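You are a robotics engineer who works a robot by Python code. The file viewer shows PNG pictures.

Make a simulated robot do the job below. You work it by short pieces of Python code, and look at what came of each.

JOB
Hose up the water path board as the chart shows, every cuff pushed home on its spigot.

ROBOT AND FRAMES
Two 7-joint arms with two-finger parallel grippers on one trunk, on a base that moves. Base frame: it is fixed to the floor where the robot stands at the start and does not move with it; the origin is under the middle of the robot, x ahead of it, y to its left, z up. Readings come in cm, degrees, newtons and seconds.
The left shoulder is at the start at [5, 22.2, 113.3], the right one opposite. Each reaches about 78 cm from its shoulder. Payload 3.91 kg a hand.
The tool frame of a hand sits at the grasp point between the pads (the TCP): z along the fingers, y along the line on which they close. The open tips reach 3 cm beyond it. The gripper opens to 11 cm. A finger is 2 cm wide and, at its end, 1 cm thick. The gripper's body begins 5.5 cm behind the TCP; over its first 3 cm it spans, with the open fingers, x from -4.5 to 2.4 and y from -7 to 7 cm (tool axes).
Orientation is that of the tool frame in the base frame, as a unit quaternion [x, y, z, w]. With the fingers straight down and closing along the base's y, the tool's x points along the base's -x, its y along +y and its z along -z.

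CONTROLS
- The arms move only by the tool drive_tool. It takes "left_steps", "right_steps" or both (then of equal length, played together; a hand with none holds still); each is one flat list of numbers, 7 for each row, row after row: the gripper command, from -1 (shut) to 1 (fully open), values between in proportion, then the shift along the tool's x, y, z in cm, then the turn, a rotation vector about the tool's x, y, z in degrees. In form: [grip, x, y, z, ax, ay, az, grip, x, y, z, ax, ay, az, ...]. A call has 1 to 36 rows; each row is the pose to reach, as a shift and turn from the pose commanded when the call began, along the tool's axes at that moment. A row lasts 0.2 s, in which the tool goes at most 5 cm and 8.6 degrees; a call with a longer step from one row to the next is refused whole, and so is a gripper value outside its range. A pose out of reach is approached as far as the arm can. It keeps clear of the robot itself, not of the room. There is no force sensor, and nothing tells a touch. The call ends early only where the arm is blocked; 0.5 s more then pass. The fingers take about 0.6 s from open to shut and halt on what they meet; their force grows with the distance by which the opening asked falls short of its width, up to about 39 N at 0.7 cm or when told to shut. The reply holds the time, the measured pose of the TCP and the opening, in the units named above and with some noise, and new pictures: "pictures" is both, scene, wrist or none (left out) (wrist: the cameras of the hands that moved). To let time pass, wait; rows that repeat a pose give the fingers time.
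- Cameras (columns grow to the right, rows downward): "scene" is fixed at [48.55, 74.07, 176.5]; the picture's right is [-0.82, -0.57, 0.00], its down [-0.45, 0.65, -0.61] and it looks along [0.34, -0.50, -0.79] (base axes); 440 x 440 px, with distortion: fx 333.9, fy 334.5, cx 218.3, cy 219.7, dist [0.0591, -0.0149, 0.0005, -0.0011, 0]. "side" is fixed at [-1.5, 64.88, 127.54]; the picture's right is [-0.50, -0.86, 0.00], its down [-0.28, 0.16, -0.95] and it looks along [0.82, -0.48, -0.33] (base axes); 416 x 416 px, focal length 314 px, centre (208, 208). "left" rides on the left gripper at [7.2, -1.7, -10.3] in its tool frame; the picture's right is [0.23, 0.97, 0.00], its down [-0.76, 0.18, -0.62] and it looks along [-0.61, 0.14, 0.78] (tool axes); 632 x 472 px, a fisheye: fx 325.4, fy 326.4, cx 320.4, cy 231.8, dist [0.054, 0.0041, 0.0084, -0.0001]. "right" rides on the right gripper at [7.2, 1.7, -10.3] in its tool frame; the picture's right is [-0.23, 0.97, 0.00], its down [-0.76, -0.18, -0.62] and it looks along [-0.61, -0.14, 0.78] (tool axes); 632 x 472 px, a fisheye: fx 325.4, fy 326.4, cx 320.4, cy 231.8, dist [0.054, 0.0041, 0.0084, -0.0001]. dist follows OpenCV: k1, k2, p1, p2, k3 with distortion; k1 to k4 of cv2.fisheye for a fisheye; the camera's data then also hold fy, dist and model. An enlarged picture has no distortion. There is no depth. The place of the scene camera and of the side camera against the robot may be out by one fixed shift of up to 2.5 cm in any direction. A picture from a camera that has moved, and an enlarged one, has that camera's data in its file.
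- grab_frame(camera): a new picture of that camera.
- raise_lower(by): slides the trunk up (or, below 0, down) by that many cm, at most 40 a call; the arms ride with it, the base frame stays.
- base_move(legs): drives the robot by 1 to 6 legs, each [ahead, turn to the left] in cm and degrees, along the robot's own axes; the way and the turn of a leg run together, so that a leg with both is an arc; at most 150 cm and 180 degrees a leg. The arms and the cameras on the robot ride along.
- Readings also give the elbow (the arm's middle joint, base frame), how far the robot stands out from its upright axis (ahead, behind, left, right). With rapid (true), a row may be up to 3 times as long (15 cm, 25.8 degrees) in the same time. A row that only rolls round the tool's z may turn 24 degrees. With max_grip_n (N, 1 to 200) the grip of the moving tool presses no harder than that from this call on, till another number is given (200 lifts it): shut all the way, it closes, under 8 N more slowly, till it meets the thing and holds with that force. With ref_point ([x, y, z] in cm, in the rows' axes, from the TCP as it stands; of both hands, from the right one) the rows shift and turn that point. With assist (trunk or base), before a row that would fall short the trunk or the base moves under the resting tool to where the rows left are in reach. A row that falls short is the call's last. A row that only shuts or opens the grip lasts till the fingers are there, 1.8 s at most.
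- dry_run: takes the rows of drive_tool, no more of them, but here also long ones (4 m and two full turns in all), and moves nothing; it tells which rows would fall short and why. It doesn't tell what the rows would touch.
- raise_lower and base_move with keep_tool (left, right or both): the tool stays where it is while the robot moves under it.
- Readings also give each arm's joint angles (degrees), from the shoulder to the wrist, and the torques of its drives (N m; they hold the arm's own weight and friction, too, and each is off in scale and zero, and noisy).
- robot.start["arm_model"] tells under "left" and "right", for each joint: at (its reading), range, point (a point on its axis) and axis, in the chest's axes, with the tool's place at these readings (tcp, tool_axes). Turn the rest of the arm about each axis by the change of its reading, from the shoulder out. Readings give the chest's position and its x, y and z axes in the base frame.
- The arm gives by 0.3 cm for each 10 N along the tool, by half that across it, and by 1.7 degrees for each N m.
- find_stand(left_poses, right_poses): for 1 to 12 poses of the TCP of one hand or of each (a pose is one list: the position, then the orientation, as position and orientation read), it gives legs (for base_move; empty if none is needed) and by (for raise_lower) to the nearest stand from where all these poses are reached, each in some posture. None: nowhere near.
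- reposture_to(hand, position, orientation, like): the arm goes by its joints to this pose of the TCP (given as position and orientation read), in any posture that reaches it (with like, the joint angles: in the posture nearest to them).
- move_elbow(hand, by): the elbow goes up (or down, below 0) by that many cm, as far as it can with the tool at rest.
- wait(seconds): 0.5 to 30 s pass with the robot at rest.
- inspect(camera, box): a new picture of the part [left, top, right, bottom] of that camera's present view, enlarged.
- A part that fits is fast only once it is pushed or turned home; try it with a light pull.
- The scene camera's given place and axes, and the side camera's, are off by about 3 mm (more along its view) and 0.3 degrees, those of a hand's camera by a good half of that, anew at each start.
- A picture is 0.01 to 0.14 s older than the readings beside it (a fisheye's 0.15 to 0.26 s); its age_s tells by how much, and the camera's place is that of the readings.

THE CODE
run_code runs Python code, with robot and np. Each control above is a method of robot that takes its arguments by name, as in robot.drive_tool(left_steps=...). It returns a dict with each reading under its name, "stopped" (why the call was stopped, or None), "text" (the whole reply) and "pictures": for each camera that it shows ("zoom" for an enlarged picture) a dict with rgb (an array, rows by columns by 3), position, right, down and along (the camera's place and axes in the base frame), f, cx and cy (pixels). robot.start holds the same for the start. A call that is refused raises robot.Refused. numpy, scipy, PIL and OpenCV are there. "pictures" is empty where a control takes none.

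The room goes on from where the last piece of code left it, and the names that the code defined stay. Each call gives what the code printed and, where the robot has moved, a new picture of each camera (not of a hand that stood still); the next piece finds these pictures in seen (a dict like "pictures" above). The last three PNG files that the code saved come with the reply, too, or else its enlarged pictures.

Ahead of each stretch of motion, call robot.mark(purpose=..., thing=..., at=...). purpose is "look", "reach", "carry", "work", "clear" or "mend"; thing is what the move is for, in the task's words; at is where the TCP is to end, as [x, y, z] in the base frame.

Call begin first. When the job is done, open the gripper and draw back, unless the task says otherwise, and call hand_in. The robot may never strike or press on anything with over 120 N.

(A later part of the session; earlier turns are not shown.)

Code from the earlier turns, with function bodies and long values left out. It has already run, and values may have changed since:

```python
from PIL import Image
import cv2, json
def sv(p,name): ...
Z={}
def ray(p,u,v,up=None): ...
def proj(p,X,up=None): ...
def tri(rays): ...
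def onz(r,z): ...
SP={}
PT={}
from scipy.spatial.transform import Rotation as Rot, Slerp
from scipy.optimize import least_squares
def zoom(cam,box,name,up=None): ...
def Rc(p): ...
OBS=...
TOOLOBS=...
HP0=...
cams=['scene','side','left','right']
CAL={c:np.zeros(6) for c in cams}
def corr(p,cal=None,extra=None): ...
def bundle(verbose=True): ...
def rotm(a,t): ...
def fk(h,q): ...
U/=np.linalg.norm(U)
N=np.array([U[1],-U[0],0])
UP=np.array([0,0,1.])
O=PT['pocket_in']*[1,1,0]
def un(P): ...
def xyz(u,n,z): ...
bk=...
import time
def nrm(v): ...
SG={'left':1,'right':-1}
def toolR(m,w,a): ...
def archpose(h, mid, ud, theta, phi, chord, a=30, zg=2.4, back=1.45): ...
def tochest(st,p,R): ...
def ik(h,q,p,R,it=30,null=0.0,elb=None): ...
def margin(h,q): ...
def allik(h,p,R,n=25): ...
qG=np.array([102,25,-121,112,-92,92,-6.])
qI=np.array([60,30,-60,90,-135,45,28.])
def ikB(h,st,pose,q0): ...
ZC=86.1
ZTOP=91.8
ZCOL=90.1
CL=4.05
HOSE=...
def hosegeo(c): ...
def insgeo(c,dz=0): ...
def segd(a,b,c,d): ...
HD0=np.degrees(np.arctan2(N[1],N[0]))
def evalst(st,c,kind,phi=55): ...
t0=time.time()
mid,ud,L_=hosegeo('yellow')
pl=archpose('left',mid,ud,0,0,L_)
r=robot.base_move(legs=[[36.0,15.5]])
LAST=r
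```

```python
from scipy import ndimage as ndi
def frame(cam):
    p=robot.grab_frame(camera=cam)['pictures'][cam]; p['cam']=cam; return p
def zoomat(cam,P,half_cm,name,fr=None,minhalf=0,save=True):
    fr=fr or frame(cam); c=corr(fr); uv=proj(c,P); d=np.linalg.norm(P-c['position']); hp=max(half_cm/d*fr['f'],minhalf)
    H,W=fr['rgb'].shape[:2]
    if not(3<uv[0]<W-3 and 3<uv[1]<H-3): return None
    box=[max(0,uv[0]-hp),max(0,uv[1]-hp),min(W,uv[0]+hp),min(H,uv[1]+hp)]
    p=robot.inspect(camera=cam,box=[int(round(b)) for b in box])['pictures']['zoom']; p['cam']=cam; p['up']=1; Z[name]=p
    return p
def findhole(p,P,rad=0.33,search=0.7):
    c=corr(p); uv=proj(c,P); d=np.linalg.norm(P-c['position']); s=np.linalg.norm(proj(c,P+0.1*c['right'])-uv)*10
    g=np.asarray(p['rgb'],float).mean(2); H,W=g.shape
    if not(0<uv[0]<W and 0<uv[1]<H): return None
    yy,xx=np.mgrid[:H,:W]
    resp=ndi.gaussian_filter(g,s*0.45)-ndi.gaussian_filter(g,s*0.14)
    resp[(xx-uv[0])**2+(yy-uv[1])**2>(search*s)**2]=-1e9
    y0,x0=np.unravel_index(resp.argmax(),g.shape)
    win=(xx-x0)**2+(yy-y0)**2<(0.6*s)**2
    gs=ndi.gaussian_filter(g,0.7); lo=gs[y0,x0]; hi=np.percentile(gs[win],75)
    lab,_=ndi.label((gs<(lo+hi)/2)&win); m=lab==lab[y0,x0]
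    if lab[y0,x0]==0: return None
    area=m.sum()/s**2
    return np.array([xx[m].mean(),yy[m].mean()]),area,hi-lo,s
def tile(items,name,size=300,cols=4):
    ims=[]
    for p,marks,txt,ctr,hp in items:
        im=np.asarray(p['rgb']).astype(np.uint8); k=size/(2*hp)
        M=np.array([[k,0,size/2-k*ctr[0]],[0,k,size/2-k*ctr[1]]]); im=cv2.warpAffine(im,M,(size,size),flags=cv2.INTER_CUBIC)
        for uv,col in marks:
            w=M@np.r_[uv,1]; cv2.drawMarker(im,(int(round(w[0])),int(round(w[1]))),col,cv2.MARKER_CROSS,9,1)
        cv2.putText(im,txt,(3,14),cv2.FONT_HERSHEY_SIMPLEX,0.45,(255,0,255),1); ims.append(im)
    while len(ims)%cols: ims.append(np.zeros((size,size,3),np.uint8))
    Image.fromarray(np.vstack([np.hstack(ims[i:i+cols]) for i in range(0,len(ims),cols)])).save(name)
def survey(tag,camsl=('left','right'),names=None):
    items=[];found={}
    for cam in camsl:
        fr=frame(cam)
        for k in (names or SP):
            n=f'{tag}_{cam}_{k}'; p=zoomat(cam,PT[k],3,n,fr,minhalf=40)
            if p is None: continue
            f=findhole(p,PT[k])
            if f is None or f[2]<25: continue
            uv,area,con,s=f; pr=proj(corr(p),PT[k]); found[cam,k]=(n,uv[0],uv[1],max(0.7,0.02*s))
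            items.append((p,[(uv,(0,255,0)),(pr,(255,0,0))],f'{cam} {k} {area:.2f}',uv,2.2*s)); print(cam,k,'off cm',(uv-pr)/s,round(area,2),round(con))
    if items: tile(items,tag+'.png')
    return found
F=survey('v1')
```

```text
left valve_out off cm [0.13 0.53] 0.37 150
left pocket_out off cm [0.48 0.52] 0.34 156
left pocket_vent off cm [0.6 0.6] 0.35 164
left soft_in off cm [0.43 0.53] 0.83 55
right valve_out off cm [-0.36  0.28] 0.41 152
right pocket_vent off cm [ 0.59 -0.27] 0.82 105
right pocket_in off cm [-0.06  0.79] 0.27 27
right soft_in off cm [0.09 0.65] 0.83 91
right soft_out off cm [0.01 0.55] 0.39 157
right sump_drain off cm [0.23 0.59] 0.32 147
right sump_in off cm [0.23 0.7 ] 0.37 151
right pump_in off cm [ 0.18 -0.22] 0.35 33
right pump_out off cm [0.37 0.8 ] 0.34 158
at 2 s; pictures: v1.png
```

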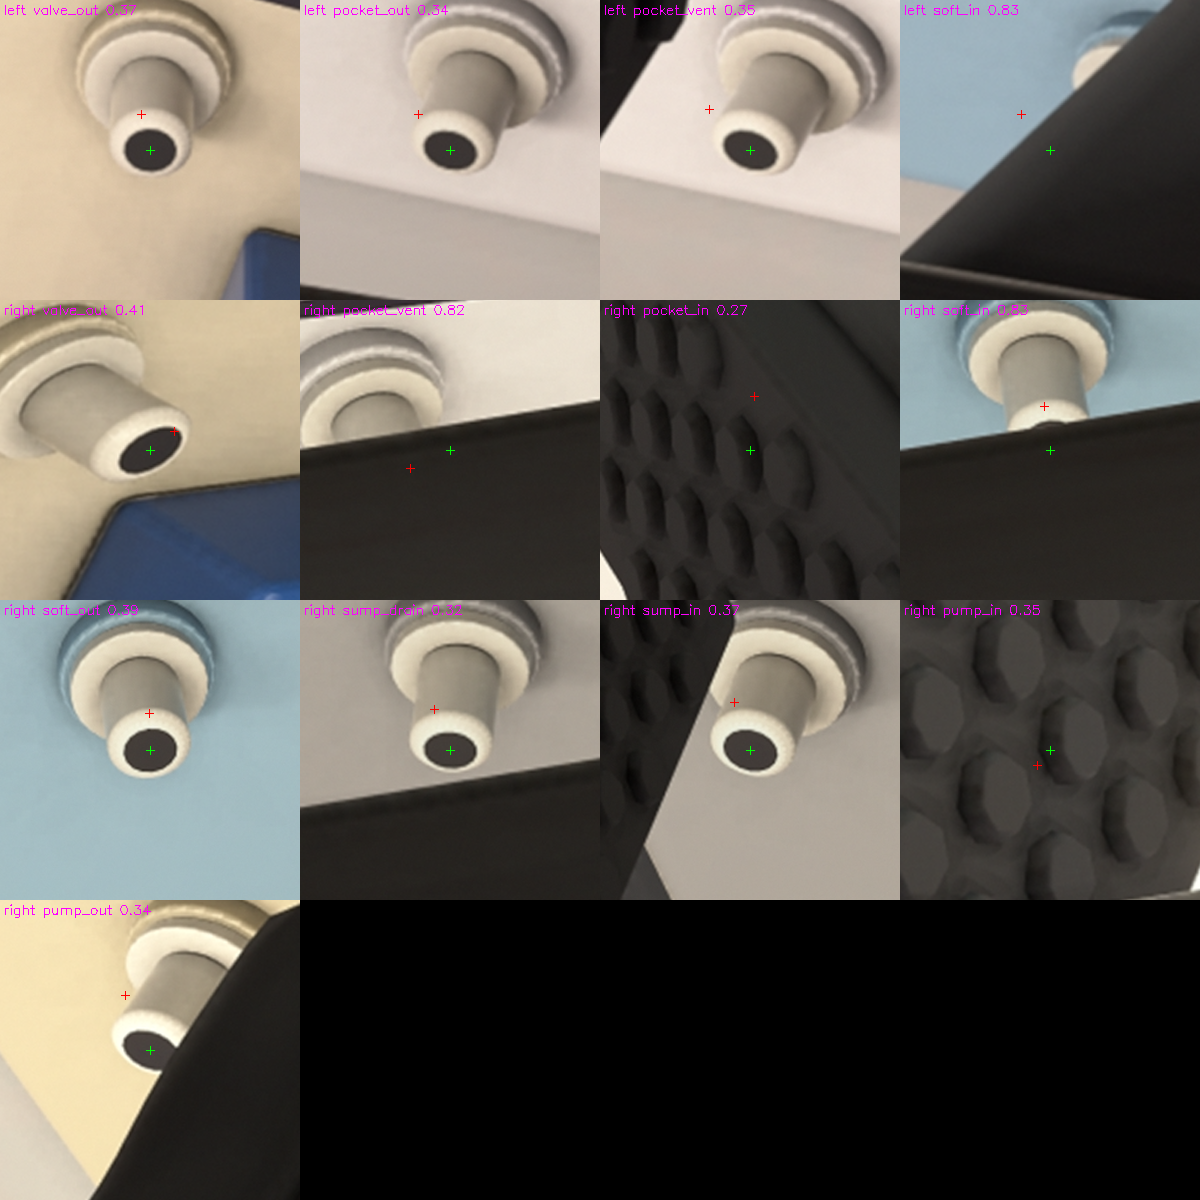

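```python
for cam in('left','right'):
    fr=frame(cam); print(cam,fr['position'],fr['age_s'],LAST['pictures'][cam]['position'],seen[cam]['position'],np.array(fr['along'])*100,np.array(LAST['pictures'][cam]['along'])*100)
    sv(fr,cam+'.png')
for k in SP:
    n='v1_left_'+k
    if n in Z: print(k,proj(corr(Z[n]),PT[k]),Z[n]['f'],Z[n]['cx'],Z[n]['cy'],Z[n]['position'],Z[n]['along'],Z[n]['rgb'].shape)
sv(Z['v1_left_soft_out'],'t.png')
```

```text
Traceback (most recent call last):
  File "code18", line 3, in <module>
    fr=frame(cam); print(cam,fr['position'],fr['age_s'],LAST['pictures'][cam]['position'],seen[cam]['position'],np.array(fr['along'])*100,np.array(LAST['pictures'][cam]['along'])*100)
                                                        ~~~~~~~~~~~~~~~~^^^^^
KeyError: 'left'
at 2 s; pictures: none, as the robot has not moved
```

```python
for cam in('left','right'):
    fr=frame(cam); print(cam,fr['position'],fr['age_s'],np.array(fr['along'])*100)
    sv(fr,cam+'.png')
for k in SP:
    n='v1_left_'+k
    if n in Z: print(k,proj(corr(Z[n]),PT[k]),Z[n]['f'],Z[n]['cx'],Z[n]['cy'],Z[n]['position'],Z[n]['along'],Z[n]['rgb'].shape)
sv(Z['v1_left_soft_out'],'t.png')
```

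```text
left [ 60.35  39.49 130.34] 0.243 [ 54.13  30.76 -78.25]
right [ 68.23  11.86 125.18] 0.192 [ 62.13   3.39 -78.29]
valve_out [314.08 317.41] 2357.6 385.3 469.1 [ 60.35  39.49 130.34] [ 0.54  0.31 -0.78] (632, 632, 3)
pocket_out [328.61 311.56] 2303.9 1107.3 215.5 [ 60.35  39.49 130.34] [ 0.54  0.31 -0.78] (632, 632, 3)
pocket_vent [330.51 318.33] 2124.0 1354.9 299.7 [ 60.35  39.49 130.34] [ 0.54  0.31 -0.78] (632, 632, 3)
pocket_in [335.16 330.55] 2080.3 1277.8 696.0 [ 60.35  39.49 130.34] [ 0.54  0.31 -0.78] (632, 632, 3)
soft_in [349.39 325.88] 1644.8 1657.0 427.5 [ 60.35  39.49 130.34] [ 0.54  0.31 -0.78] (632, 632, 3)
soft_out [348.54 338.25] 1481.2 1594.0 746.6 [ 60.35  39.49 130.34] [ 0.54  0.31 -0.78] (632, 632, 3)
sump_drain [337.84 334.1 ] 1320.8 1816.8 512.9 [ 60.35  39.49 130.34] [ 0.54  0.31 -0.78] (632, 632, 3)
at 2 s; pictures: left.png, right.png, t.png
```

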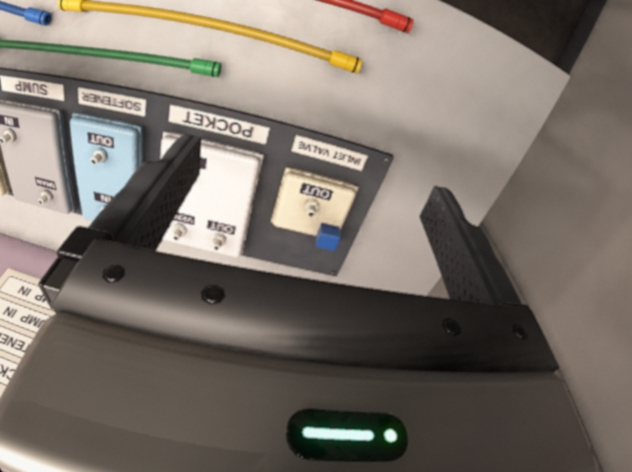

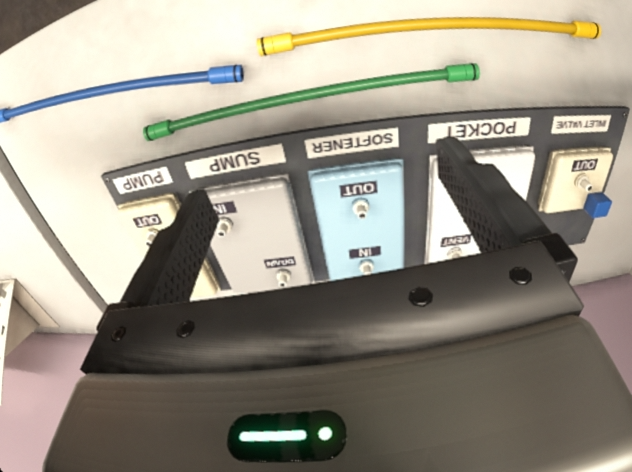

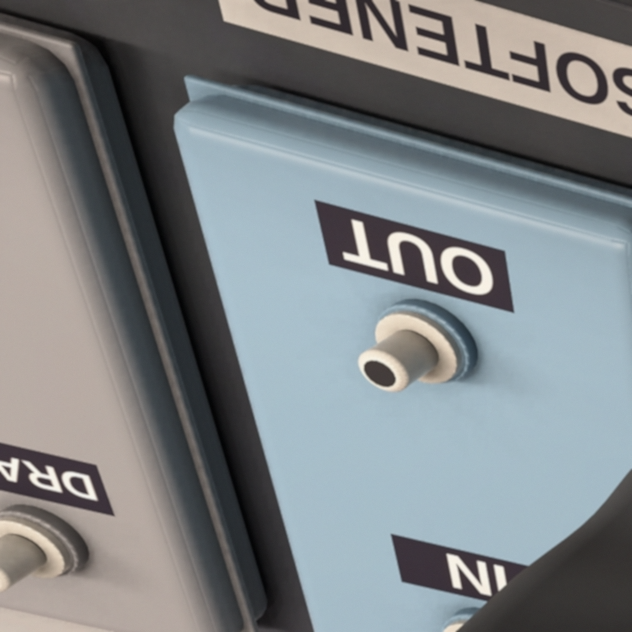

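```python
for key in [('left','valve_out'),('left','pocket_out'),('left','pocket_vent'),('right','valve_out'),('right','soft_out'),('right','sump_drain'),('right','sump_in')]:
    OBS[key[1]].append(F[key])
f=findhole(Z['v1_left_soft_out'],PT['soft_out'],search=1.5); print(f); OBS['soft_out'].append(('v1_left_soft_out',*f[0],1.0))
f=findhole(Z['v1_left_sump_drain'],PT['sump_drain'],search=1.5); print(f); OBS['sump_drain'].append(('v1_left_sump_drain',*f[0],1.0))
s=bundle()
```

```text
(array([379.21, 373.29]), np.float64(0.40585299957574666), np.float64(149.03982333859844), np.float64(36.879511414310855))
(array([377.51, 361.51]), np.float64(0.34474056700537914), np.float64(142.32989819211815), np.float64(29.890223501902256))
valve_out [85.11 51.97 91.15] [0.14 0.12 0.16]
pocket_out [98.78 41.44 91.15] [0.19 0.11 0.16]
pocket_vent [100.26  34.48  91.15] [0.2  0.1  0.16]
pocket_in [89.11 33.1  91.15] [0.17 0.1  0.16]
soft_in [103.28  20.58  91.15] [0.22 0.11 0.16]
soft_out [92.35 18.26 91.16] [0.17 0.09 0.16]
sump_drain [106.07   7.69  91.15] [0.24 0.12 0.16]
sump_in [96.41 -0.61 91.16] [0.21 0.13 0.16]
pump_in [109.87 -10.15  91.15] [0.28 0.17 0.16]
pump_out [ 98.96 -12.5   91.15] [0.25 0.17 0.16]
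yellowL_mouth [64.21 47.8  85.32] [0.12 0.1  0.16]
redL_mouth [56.02 50.5  85.38] [0.12 0.1  0.16]
greenL_mouth [73.51 31.23 85.43] [0.15 0.09 0.16]
blueL_mouth [76.17  2.57 85.51] [0.17 0.13 0.17]
screw_pump [ 91.28 -20.41  85.62] [0.25 0.22 0.19]
screw_valve [74.2  59.01 85.65] [0.13 0.13 0.16]
lv1 [74.89 56.05 85.54] [0.13 0.12 0.16]
lv2 [77.5  56.61 85.57] [0.13 0.12 0.16]
lv3 [77.28 45.11 85.51] [0.13 0.1  0.16]
lv4 [79.83 45.65 85.53] [0.14 0.11 0.16]
lp1 [78.13 41.15 85.45] [0.14 0.1  0.16]
cost 26.17497107851305 189 max 1.9528139893863379 130 fg [0.97 2.98]
{'scene': array([-0.45, -0.09,  0.03, -0.02, -0.34, -0.16]), 'side': array([ 0.34,  0.14, -0.53, -0.14, -0.2 , -0.18]), 'left': array([ 0.17, -0.13, -0.1 , -0.04, -0.18,  0.03]), 'right': array([-0.22,  0.06,  0.11,  0.07, -0.09,  0.21]), 'shift': array([ 0.93,  0.21, -0.44])} {('left', np.float64(32.95), np.float64(26.11), np.float64(130.65)): array([ 0.01,  0.02,  0.01,  0.04, -0.06,  0.08]), ('left', np.float64(60.35), np.float64(39.49), np.float64(130.34)): array([-0.05, -0.02,  0.02, -0.08,  0.02, -0.13]), ('right', np.float64(68.23), np.float64(11.86), np.float64(125.18)): array([ 0.01, -0.02, -0.  ,  0.02,  0.03, -0.08])}
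at 2 s; pictures: none, as the robot has not moved
```

```python
def reframe():
    global U,N,O,HD0,ZTOP
    d=PT['valve_out']-PT['pump_out']+PT['pocket_out']-PT['pump_in']; U=nrm([d[0],d[1],0]); N=np.array([U[1],-U[0],0]); O=PT['pocket_in']*[1,1,0]
    ZTOP=np.mean([PT[k][2] for k in SP]); HD0=np.degrees(np.arctan2(N[1],N[0]))
reframe()
def rebk():
    for k,o in bk.items():
        X,e=tri([ray(corr(Z[n]),u,v) for n,u,v in o]); PT[k]=X
rebk(); ZC=85.4
for k in bk: print(k,PT[k],un(PT[k]))
def meas(h,r=None):
    r=r or LAST; return np.array(r[h+'_position'],float),Rot.from_quat(r[h+'_orientation']).as_matrix()
CMD={h:meas(h) for h in SG}; GRIP={'left':1.,'right':1.}
def gw(w): return float(np.clip(w/11*2-1,-1,1))
def mkrows(h,poses,grips):
    p0,R0=CMD[h]; out=[]
    for (p,R),g in zip(poses,grips):
        out+=[float(g),*map(float,R0.T@(p-p0)),*map(float,np.degrees(Rot.from_matrix(R0.T@R).as_rotvec()))]
    return [round(v,4) for v in out]
def stepmax(h,poses):
    P=[CMD[h]]+list(poses)
    return max(np.linalg.norm(a[0]-b[0]) for a,b in zip(P,P[1:])),max(np.degrees(Rot.from_matrix(a[1].T@b[1]).magnitude()) for a,b in zip(P,P[1:]))
def lerp(A,B,t):
    return A[0]+(B[0]-A[0])*t,A[1]@Rot.from_rotvec(Rot.from_matrix(A[1].T@B[1]).as_rotvec()*t).as_matrix()
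def ease(n,k=0.5):
    t=np.arange(1,n+1)/n; return (1-k)*t+k*(t*t*(3-2*t))
def status(r):
    print('t',r['time'],'stopped',r['stopped'],'chest',r['chest position'],r['robot x, y, heading'])
    for h in SG:
        p,R=meas(h,r); print(h,p,'err',p-CMD[h][0],'rot',np.degrees(Rot.from_matrix(R@CMD[h][1].T).as_rotvec()),'w',r[h+'_width'],'q',np.round(r[h+'_joint angles']),'tq',r[h+'_joint torques'])
def go(paths,grips=None,dry=False,quiet=False,**kw):
    global LAST
    grips=grips or {}; args={}; gs={}
    for h,P in paths.items():
        g=grips.get(h,GRIP[h]); gs[h]=[g]*len(P) if np.isscalar(g) else list(g); args[h+'_steps']=mkrows(h,P,gs[h])
    if dry:
        print({h:np.round(stepmax(h,P),1) for h,P in paths.items()}); r=robot.dry_run(**args); print(r['text']); return r
    r=robot.drive_tool(**args,**kw); LAST=r
    for h,P in paths.items(): CMD[h]=P[-1]; GRIP[h]=gs[h][-1]
    if r['stopped']: print('STOPPED',r['text'])
    if not quiet: status(r)
    return r
def stand(r=None):
    r=r or LAST; c=r['chest position']; a=r['chest axes'][0]; return (c[0],c[1],np.degrees(np.arctan2(a[1],a[0])),c[2])
def up(pose,dz): return pose[0]+UP*dz,pose[1]
mid,ud,L_=hosegeo('yellow'); GP={h:archpose(h,mid,ud,0,0,L_) for h in SG}
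for dz in(20,7,0):
    for h in SG:
        q,e,P=ikB(h,stand(),up(GP[h],dz),qG); print(dz,h,GP[h][0],q,e,P[3])
go({'right':[lerp(CMD['right'],up(GP['right'],7),t) for t in ease(18)]},dry=True)
```

```text
yellowL_back [64.98 43.71 85.39] [ 15.44 -21.36  85.39]
redL_back [56.83 46.44 85.43] [ 19.82 -28.75  85.43]
redR_back [65.07 11.09 85.06] [-16.47 -28.13  85.06]
yellowR_back [72.49  8.2  85.14] [-20.85 -21.48  85.14]
greenR_back [83.21 -7.86 85.24] [-38.8  -14.37  85.24]
blueR_back [ 79.17 -37.77  85.15] [-67.2  -24.61  85.15]
blueL_back [76.45 -1.72 85.48] [-31.38 -19.69  85.48]
greenL_back [74.63 27.06 85.24] [ -2.86 -15.43  85.24]
20 left [64.93 43.95 87.48] [ 133.71   47.37 -121.44  115.39  -81.08  105.57  -37.6 ] 4.3464845909725525e-14 [21.21 42.95 14.05]
20 right [72.55  7.96 87.48] [ 131.61    7.4  -115.     98.82  -54.86   99.82  -10.53] 2.0279128586466197e-14 [ 27.81 -24.25  19.12]
7 left [64.93 43.95 87.48] [ 110.86   49.58 -119.68  119.19  -98.76   98.39  -27.87] 7.892644031240593e-14 [24.64 43.74  6.42]
7 right [72.55  7.96 87.48] [ 112.02    6.41 -117.29  102.42  -71.35   92.68    0.45] 4.968155000335893e-14 [ 32.95 -23.78  10.31]
0 left [64.93 43.95 87.48] [  96.87   48.97 -117.44  116.3  -109.14   95.19  -24.99] 5.1052611707213705e-14 [25.85 43.5   1.58]
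0 right [72.55  7.96 87.48] [  99.82    5.9  -118.35   99.69  -81.98   91.6     3.68] 1.9573679595866248e-14 [ 34.51 -23.53   4.14]
{'right': array([1.5, 6.8])}
every row is in reach
at 2 s; pictures: scene, side
```

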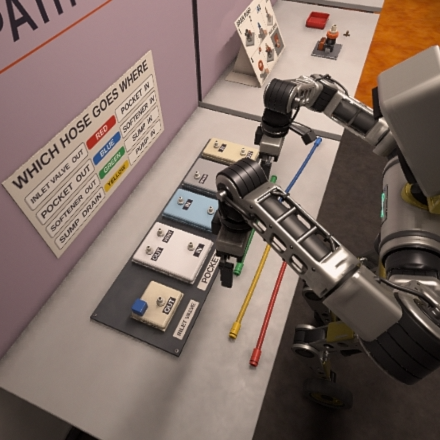

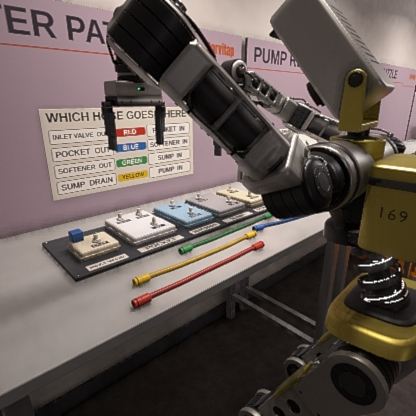

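```python
pose=up(GP['left'],19)
robot.mark(purpose='reach',thing='yellow hose, left cuff',at=[round(float(v),1) for v in GP['left'][0]])
r=robot.reposture_to(hand='left',position=[float(v) for v in pose[0]],orientation=[float(v) for v in Rot.from_matrix(pose[1]).as_quat()],like=[126,47,-116,115,-83,104,-36])
LAST=r; CMD['left']=pose; status(r)
```

```text
t 9.0 stopped None chest [35.85, 5.11, 113.35] [36.01, 4.67, 16.4]
left [ 64.99  44.01 106.57] err [0.06 0.06 0.09] rot [ 0.01 -0.   -0.01] w 10.98 q [ 126.   49. -114.  116.  -85.  109.  -36.] tq [9.65, -2.85, 4.46, -1.88, -0.27, 0.31, 0.02]
right [ 75.53  12.24 114.95] err [-0.16 -0.02 -0.05] rot [ 0.28 -0.31 -0.  ] w 10.99 q [ 105.   17.  -69.   89.  -75.  115. -102.] tq [9.47, 0.88, 5.88, -1.05, -0.04, -0.09, -0.02]
at 9 s; pictures: scene, left, side
```

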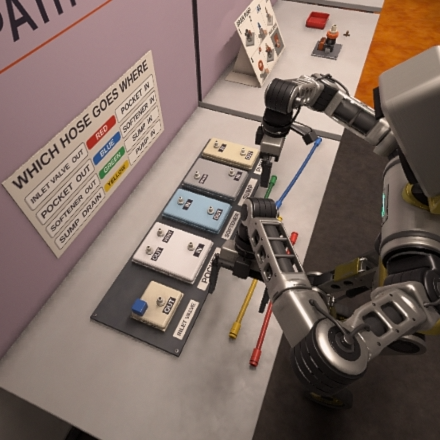

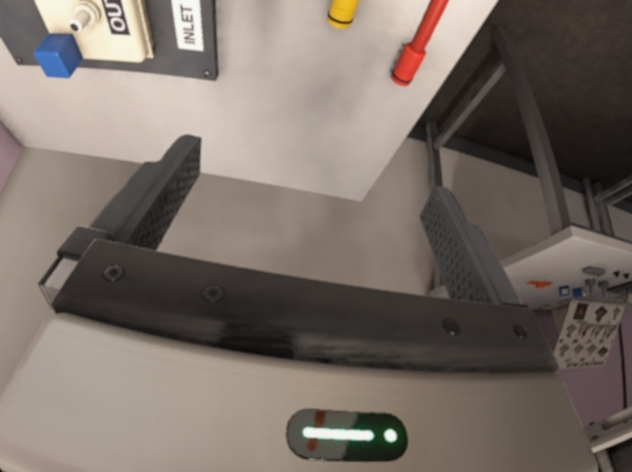

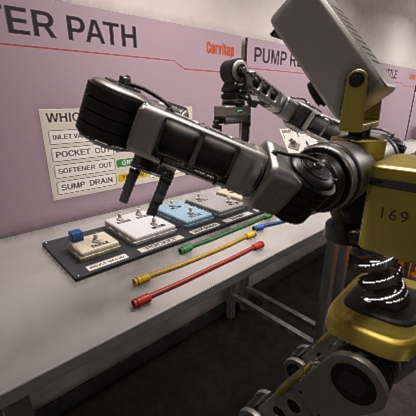

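```python
F=survey('v2',('left',),['valve_out'])
zoom('left',[150,0,240,90],'l4')
print(proj(corr(Z['l4']),PT['screw_valve']),proj(corr(Z['l4']),PT['lv1']),proj(corr(Z['l4']),PT['lv2']))
n=16; ts=ease(n)
robot.mark(purpose='reach',thing='yellow hose, both cuffs',at=[round(float(v),1) for v in GP['right'][0]])
paths={h:[lerp(CMD[h],up(GP[h],6),t) for t in ts] for h in SG}
print({h:stepmax(h,paths[h]) for h in SG})
r=go(paths,{h:[1+(gw(4.8)-1)*min(1,t*1.3) for t in ts] for h in SG})
```

```text
left valve_out off cm [0.16 0.78] 0.44 157
[634.34 732.84] [592.52 523.3 ] [376.93 469.72]
{'left': (np.float64(1.012451171875), np.float64(0.0)), 'right': (np.float64(1.7267673956579528), np.float64(7.630954958782696))}
t 12.7 stopped None chest [35.84, 5.25, 113.24] [36.01, 4.67, 16.4]
left [64.94 43.98 93.44] err [ 0.01  0.03 -0.04] rot [ 0.1  -0.11  0.12] w 4.8 q [ 113.   48. -124.  119.  -98.   95.  -26.] tq [9.9, -1.96, 4.91, -0.37, -0.2, 0.41, 0.0]
right [72.43  7.96 93.55] err [-0.12  0.    0.07] rot [ 0.21 -0.42  0.19] w 4.8 q [ 108.    8. -115.  102.  -75.   95.    2.] tq [9.69, 1.3, 5.75, -1.28, -0.05, 0.56, -0.01]
at 13 s; pictures: scene, right, left, side, v2.png, l4.png
```

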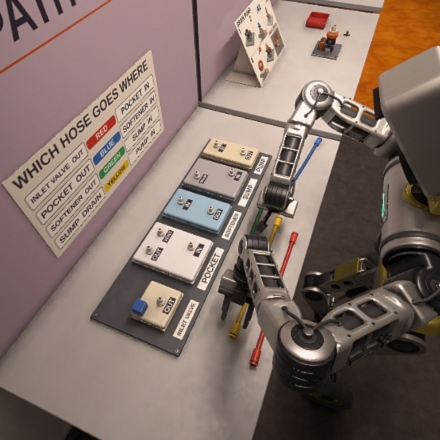

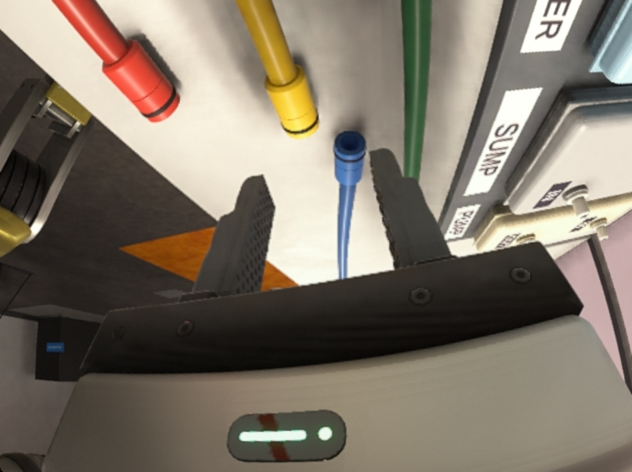

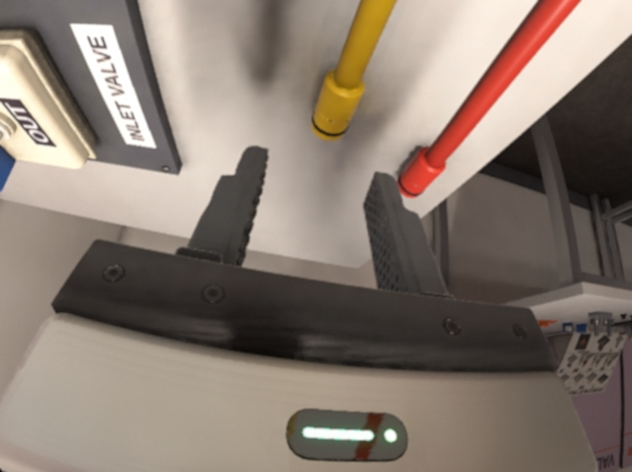

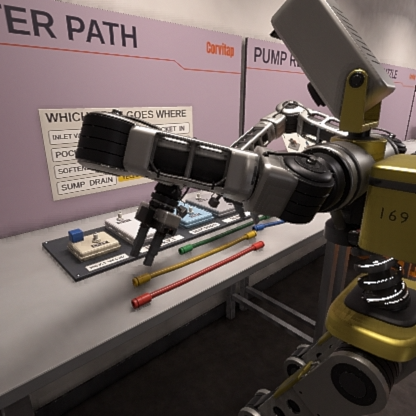

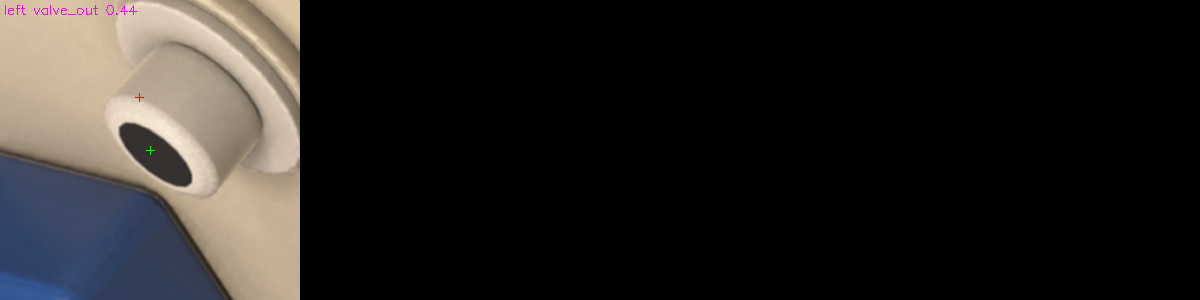

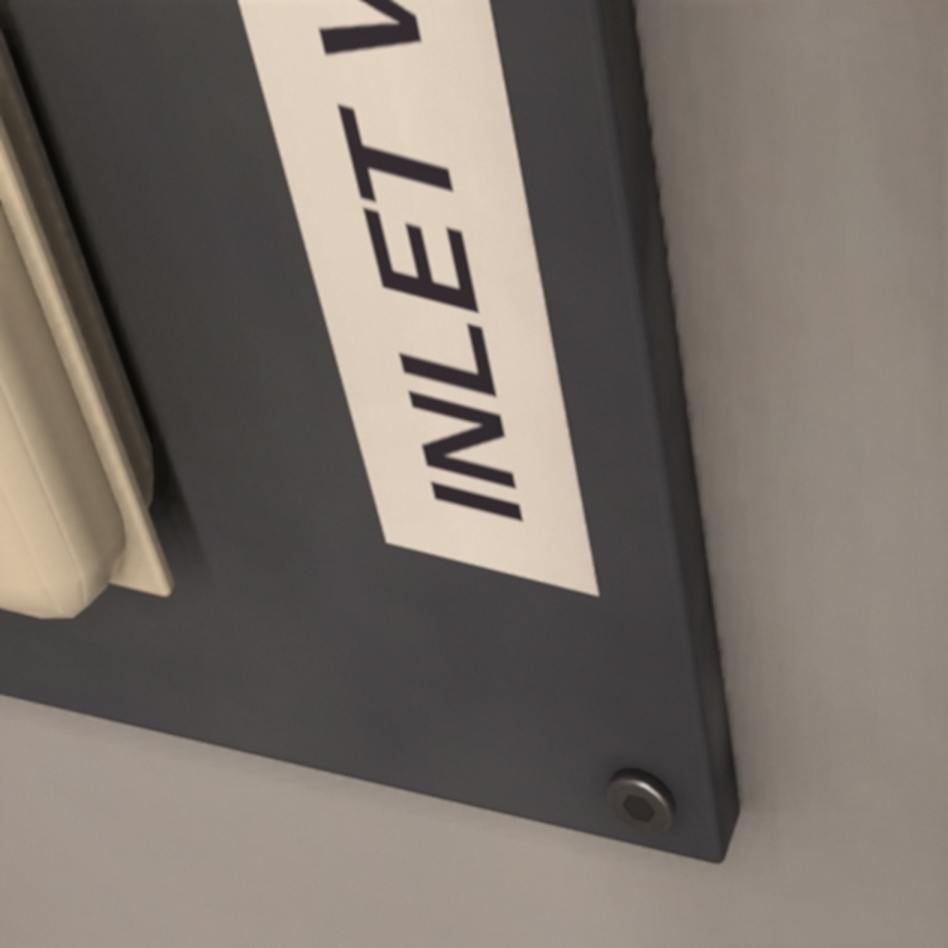

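```python
OBS['valve_out'].append(F['left','valve_out'])
OBS['lv1'].append(('l4',599,597));OBS['lv2'].append(('l4',386,542));OBS['screw_valve'].append(('l4',638,808,3))
s=bundle(False); reframe(); print(PT['valve_out'],PT['lv1'],PT['pump_out'],CAL)
zoom('left',[50,10,200,180],'l5'); zoom('right',[440,70,620,250],'r2'); zoom('right',[240,40,390,190],'r3')
for k in['lv1','lv2','lv3','lv4','screw_valve']: print(k,proj(corr(Z['l5']),PT[k]))
for k in['sump_in','pump_out','pump_in','screw_pump']: print(k,proj(corr(Z['r2']),PT[k]))
print(proj(corr(Z['r3']),PT['blueL_mouth']))
```

```text
cost 47.91402705645237 203 max 2.6030027460520127 184 fg [0.97 2.9 ]
[84.86 51.93 91.54] [74.59 56.07 86.06] [ 98.42 -12.1   91.53] {'scene': array([-0.27, -0.2 ,  0.03, -0.22, -0.38, -0.07]), 'side': array([ 0.15,  0.19, -0.48, -0.11, -0.18, -0.01]), 'left': array([ 0.16, -0.12, -0.3 ,  0.  , -0.07,  0.21]), 'right': array([-0.1 ,  0.  , -0.04,  0.09, -0.02,  0.3 ]), 'shift': array([ 0.92,  0.01, -0.25])}
lv1 [760.02 836.55]
lv2 [619.59 807.97]
lv3 [452.09 254.29]
lv4 [194.2  186.34]
screw_valve [802.51 921.07]
sump_in [662.33 712.11]
pump_out [388.49 867.02]
pump_in [767.43 803.69]
screw_pump [ 27.6  822.49]
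[737.27 660.53]
at 13 s; pictures: l5.png, r2.png, r3.png
```

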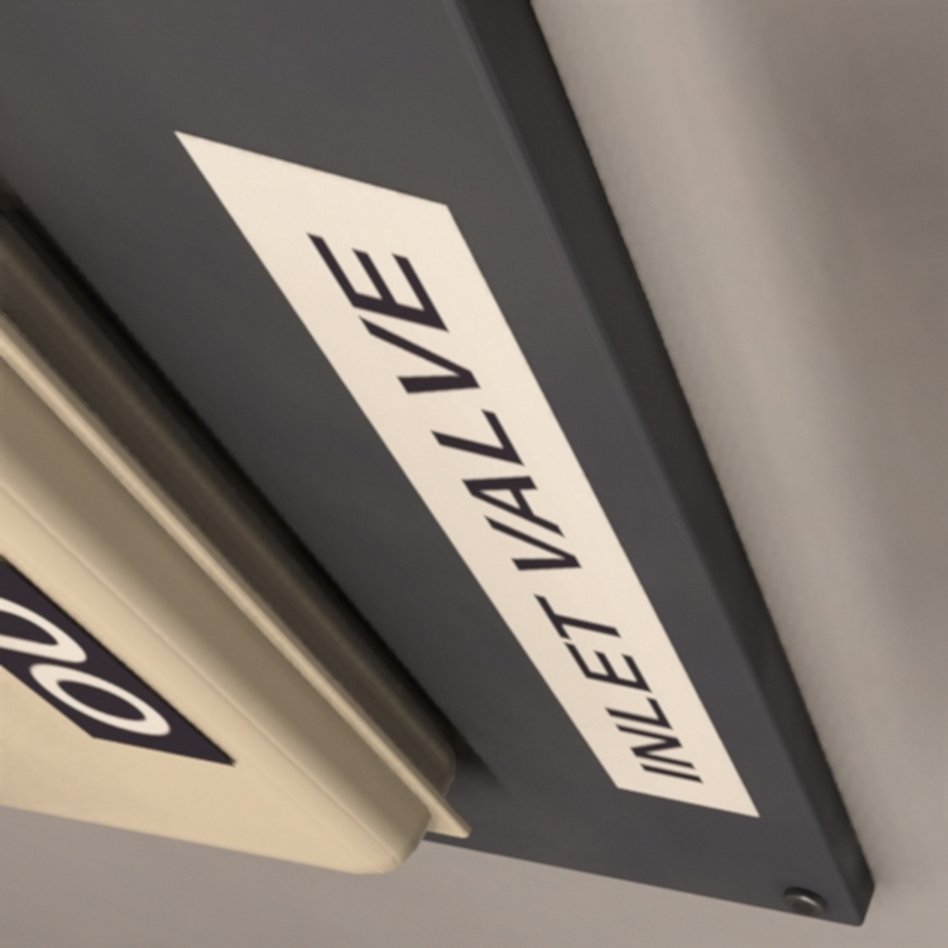

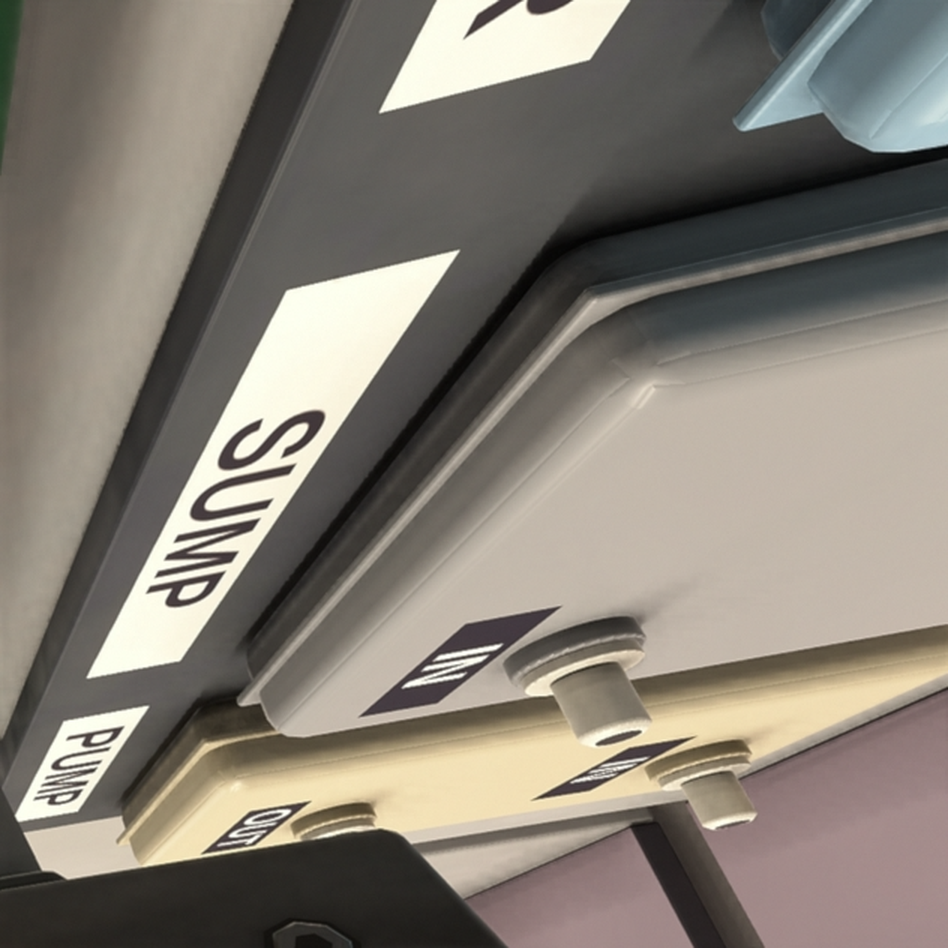

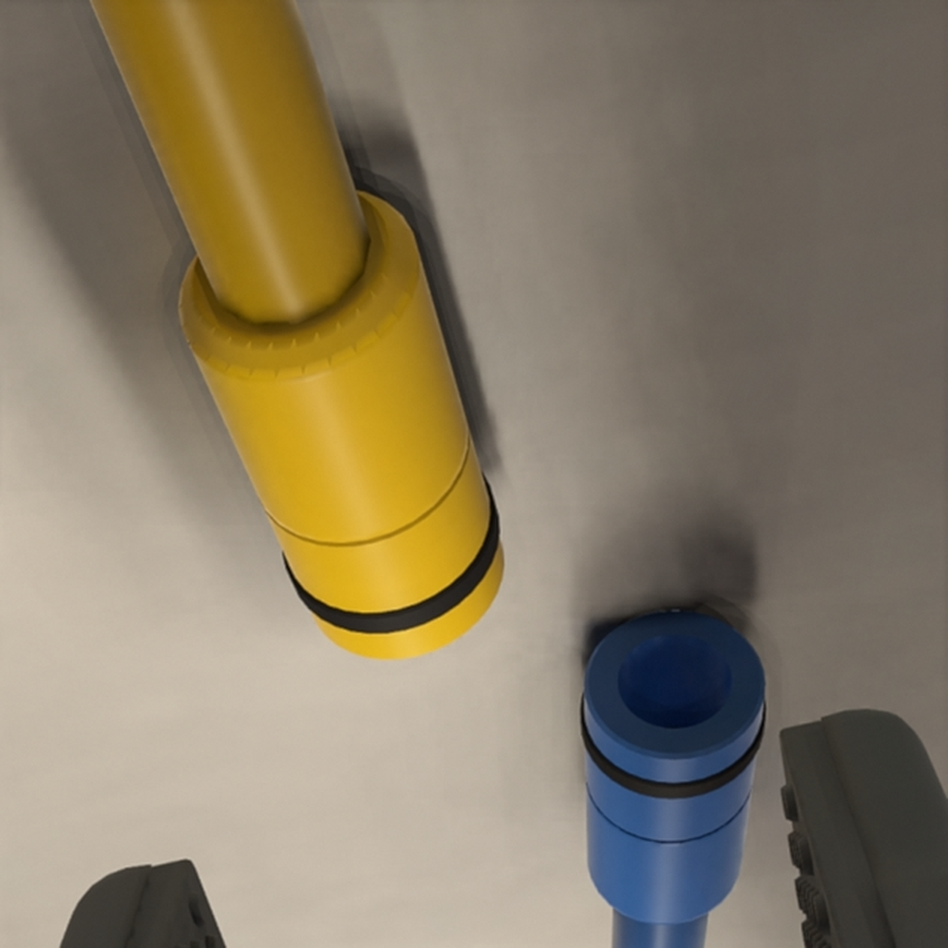

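```python
OBS['lv1'].append(('l5',759,817));OBS['lv2'].append(('l5',618,787));OBS['lv3'].append(('l5',447,205));OBS['lv4'].append(('l5',174,131));OBS['screw_valve'].append(('l5',804,903,3))
OBS['sump_in'].append(('r2',618,737,2));OBS['pump_in'].append(('r2',730,825,2));OBS['blueL_mouth'].append(('r3',674,683,3))
OBS['ls1']=[('s3',586,798),('d3',334,532),('r2',286,291)]
OBS['ls2']=[('s3',516,777),('d3',294,513),('r2',460,249)]
OBS['ls3']=[('s3',711,535),('d3',582,447),('r2',87,679)]
OBS['ls4']=[('s3',646,516),('d3',539,431),('r2',184,661)]
OBS['lso3']=[('s2',847,420),('d3',284,552),('r2',379,113)]
OBS['lso4']=[('s2',778,398),('d3',245,533),('r2',590,60)]
def bundle(verbose=True,sbase=1e-3,sf=1e-5,spose=(.06,.1),shand=(.17,.3,.17),show=False):
    names=list(OBS)
    X0=[PT[k] if k in PT else tri([ray(corr(Z[o[0]]),o[1],o[2]) for o in OBS[k]])[0] for k in names]
    keyof=lambda p:(p['cam'],)+tuple(float(v) for v in p['position'])
    keys=sorted({keyof(Z[o[0]]) for k in names for o in OBS[k] if Z[o[0]]['cam'] in('left','right')})
    nb=36
    x0=np.concatenate([np.concatenate([CAL[c] for c in cams]),CAL['shift'],[1,3],np.zeros(7),np.zeros(6*len(keys)),np.ravel(X0)])
    def unpack(x):
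        cal={c:x[6*i:6*i+6] for i,c in enumerate(cams)}; cal['shift']=x[24:27]
        ex={k:x[nb+6*i:nb+6+6*i] for i,k in enumerate(keys)}
        return cal,x[27:29],x[29:32],x[32:36],ex,x[nb+6*len(keys):].reshape(-1,3)
    lab=[]
    def res(x):
        cal,fg,bs,fs,ex,X=unpack(x); r=[]; C={}; lab.clear()
        def gc(n,useex=True):
            if (n,useex) not in C:
                p=Z[n]; q=corr(p,cal,ex.get(keyof(p)) if useex else None); q['f']=p['f']*(1+fs[cams.index(p['cam'])])
                if p['cam'] in SG and p['position'][0]>45:
                    Rz=rotm([0,0,1],np.radians(bs[2])); c0=np.array([36,5,0.])
                    q['position']=Rz@(q['position']-c0)+c0+[bs[0],bs[1],0]
                    for a in('right','down','along'): q[a]=Rz@q[a]
                C[n,useex]=q
            return C[n,useex]
        for k,P in zip(names,X):
            for o in OBS[k]: r+=list((proj(gc(o[0]),P)-o[1:3])/(o[3] if len(o)>3 else 1.5)); lab.extend([(k,o[0])]*2)
        for h,(sx,sy),n,u,v in TOOLOBS:
            P=HP0[h][0]+HP0[h][1]@np.array([sx*fg[0],sy*5.5,fg[1]])
            r+=list((proj(gc(n,False),P)-[u,v])/(5 if n[0]=='g' else 15)); lab.extend([(h,n)]*2)
        for c in cams:
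            s=[.3,.3,.5,.3,.3,.3] if c in('scene','side') else [shand[0],shand[0],shand[1]]+[shand[2]]*3
            r+=list(cal[c]/s); lab.extend([c]*6)
        r+=list(cal['shift']/1.3); r+=list((fg-[1,3])/[.05,.1]); r+=list(bs/sbase); r+=list(fs/sf); lab.extend(['misc']*12)
        for k in keys: r+=list(ex[k]/np.repeat(spose,3)); lab.extend([k]*6)
        zs=[P[2] for k,P in zip(names,X) if k in SP]; r+=list((np.array(zs)-np.mean(zs))/0.02); lab.extend(['z']*len(zs))
        return np.array(r)
    s=least_squares(res,x0,x_scale='jac',max_nfev=30); cal,fg,bs,fs,ex,X=unpack(s.x)
    CAL.update({k:v.copy() for k,v in cal.items()})
    cov=np.linalg.inv(s.jac.T@s.jac); sd=np.sqrt(np.diag(cov))[nb+6*len(keys):].reshape(-1,3)
    for k,P,e in zip(names,X,sd):
        PT[k]=P
        if verbose: print(k,P,e)
    w=np.argsort(-np.abs(s.fun))[:5]
    print('cost',round(s.cost,1),'dof',len(s.fun)-len(s.x),'fg',fg,'base',bs,'fs%',fs*100,[(lab[i],round(float(s.fun[i]),1)) for i in w])
    if verbose or show: print({k:v for k,v in CAL.items()}); print(PT['valve_out'],PT['pump_in'],PT['lv1'],np.linalg.norm(PT['valve_out']-PT['pump_out']))
    s.ex=ex;s.bs=bs
    return s
s=bundle(False,show=True); s=bundle(False,sf=0.01,show=True); s=bundle(False,spose=(.2,.3),show=True); s=bundle(False,sbase=1,show=True)
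```

```text
cost 121.4 dof 121 fg [0.97 3.  ] base [-0. -0. -0.] fs% [ 0.  0. -0. -0.] [(('lso4', 'd3'), -5.7), (('ls1', 'd3'), 4.2), (('left', 68.99, 33.03, 111.84), -3.7), (('right', 68.23, 11.86, 125.18), -3.5), (('ls4', 'd3'), -2.8)]
{'scene': array([-0.19, -0.08,  0.27, -0.15, -0.22,  0.08]), 'side': array([ 0.09,  0.04, -0.37, -0.1 , -0.05,  0.01]), 'left': array([ 0.19, -0.12, -0.12,  0.12, -0.15,  0.27]), 'right': array([ 0.1 , -0.25, -0.1 ,  0.15, -0.02,  0.21]), 'shift': array([ 1.05, -0.03, -0.57])}
[84.63 51.7  91.55] [108.73  -9.8   91.55] [74.48 55.84 86.05] 65.10137173528041
cost 107.1 dof 121 fg [0.97 2.94] base [-0. -0.  0.] fs% [ 0.31  0.31 -1.36 -0.48] [(('lso4', 'd3'), -5.4), (('ls1', 'd3'), 4.3), (('right', 68.23, 11.86, 125.18), -3.1), (('ls4', 'd3'), -2.8), (('left', 68.99, 33.03, 111.84), -2.8)]
{'scene': array([-0.21, -0.12,  0.07, -0.05, -0.32,  0.07]), 'side': array([ 0.11,  0.12, -0.37, -0.06, -0.06, -0.04]), 'left': array([ 0.21, -0.06,  0.19,  0.15, -0.05,  0.19]), 'right': array([ 0.15, -0.22, -0.09,  0.13, -0.02,  0.17]), 'shift': array([ 0.67,  0.29, -0.36])}
[84.59 51.9  91.58] [108.87  -9.78  91.59] [74.46 56.02 86.02] 65.31099406153118
cost 66.7 dof 121 fg [0.97 2.96] base [-0. -0. -0.] fs% [ 0. -0. -0. -0.] [(('lso4', 'd3'), -5.3), (('ls1', 'd3'), 4.4), (('ls4', 'd3'), -2.8), (('left', 60.35, 39.49, 130.34), -2.3), (('ls4', 'r2'), -2.2)]
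{'scene': array([-0.18,  0.  ,  0.27, -0.  , -0.19,  0.03]), 'side': array([ 0.11, -0.01, -0.28, -0.04,  0.  , -0.03]), 'left': array([ 0.15, -0.11,  0.  ,  0.06, -0.04,  0.05]), 'right': array([ 0.06, -0.12, -0.15,  0.02, -0.01,  0.02]), 'shift': array([ 0.98,  0.09, -0.62])}
[84.52 51.7  91.65] [108.75  -9.89  91.64] [74.44 55.79 86.09] 65.23078612181334
cost 114.6 dof 121 fg [0.97 2.99] base [-0.4  -0.18 -0.12] fs% [ 0. -0. -0.  0.] [(('lso4', 'd3'), -5.3), (('ls1', 'd3'), 4.5), (('left', 68.99, 33.03, 111.84), -3.7), (('right', 68.23, 11.86, 125.18), -3.3), (('left', 68.99, 33.03, 111.84), -2.9)]
{'scene': array([ 0.03,  0.06,  0.51, -0.05, -0.12,  0.11]), 'side': array([-0.08, -0.14, -0.11, -0.1 ,  0.18, -0.05]), 'left': array([ 0.17, -0.09, -0.06,  0.2 , -0.17,  0.22]), 'right': array([ 0.21, -0.23, -0.12,  0.13, -0.01,  0.18]), 'shift': array([ 1.08, -0.12, -0.74])}
[84.26 51.37 91.66] [108.21  -9.92  91.66] [74.18 55.49 86.2 ] 64.84821587160559
at 13 s; pictures: none, as the robot has not moved
```

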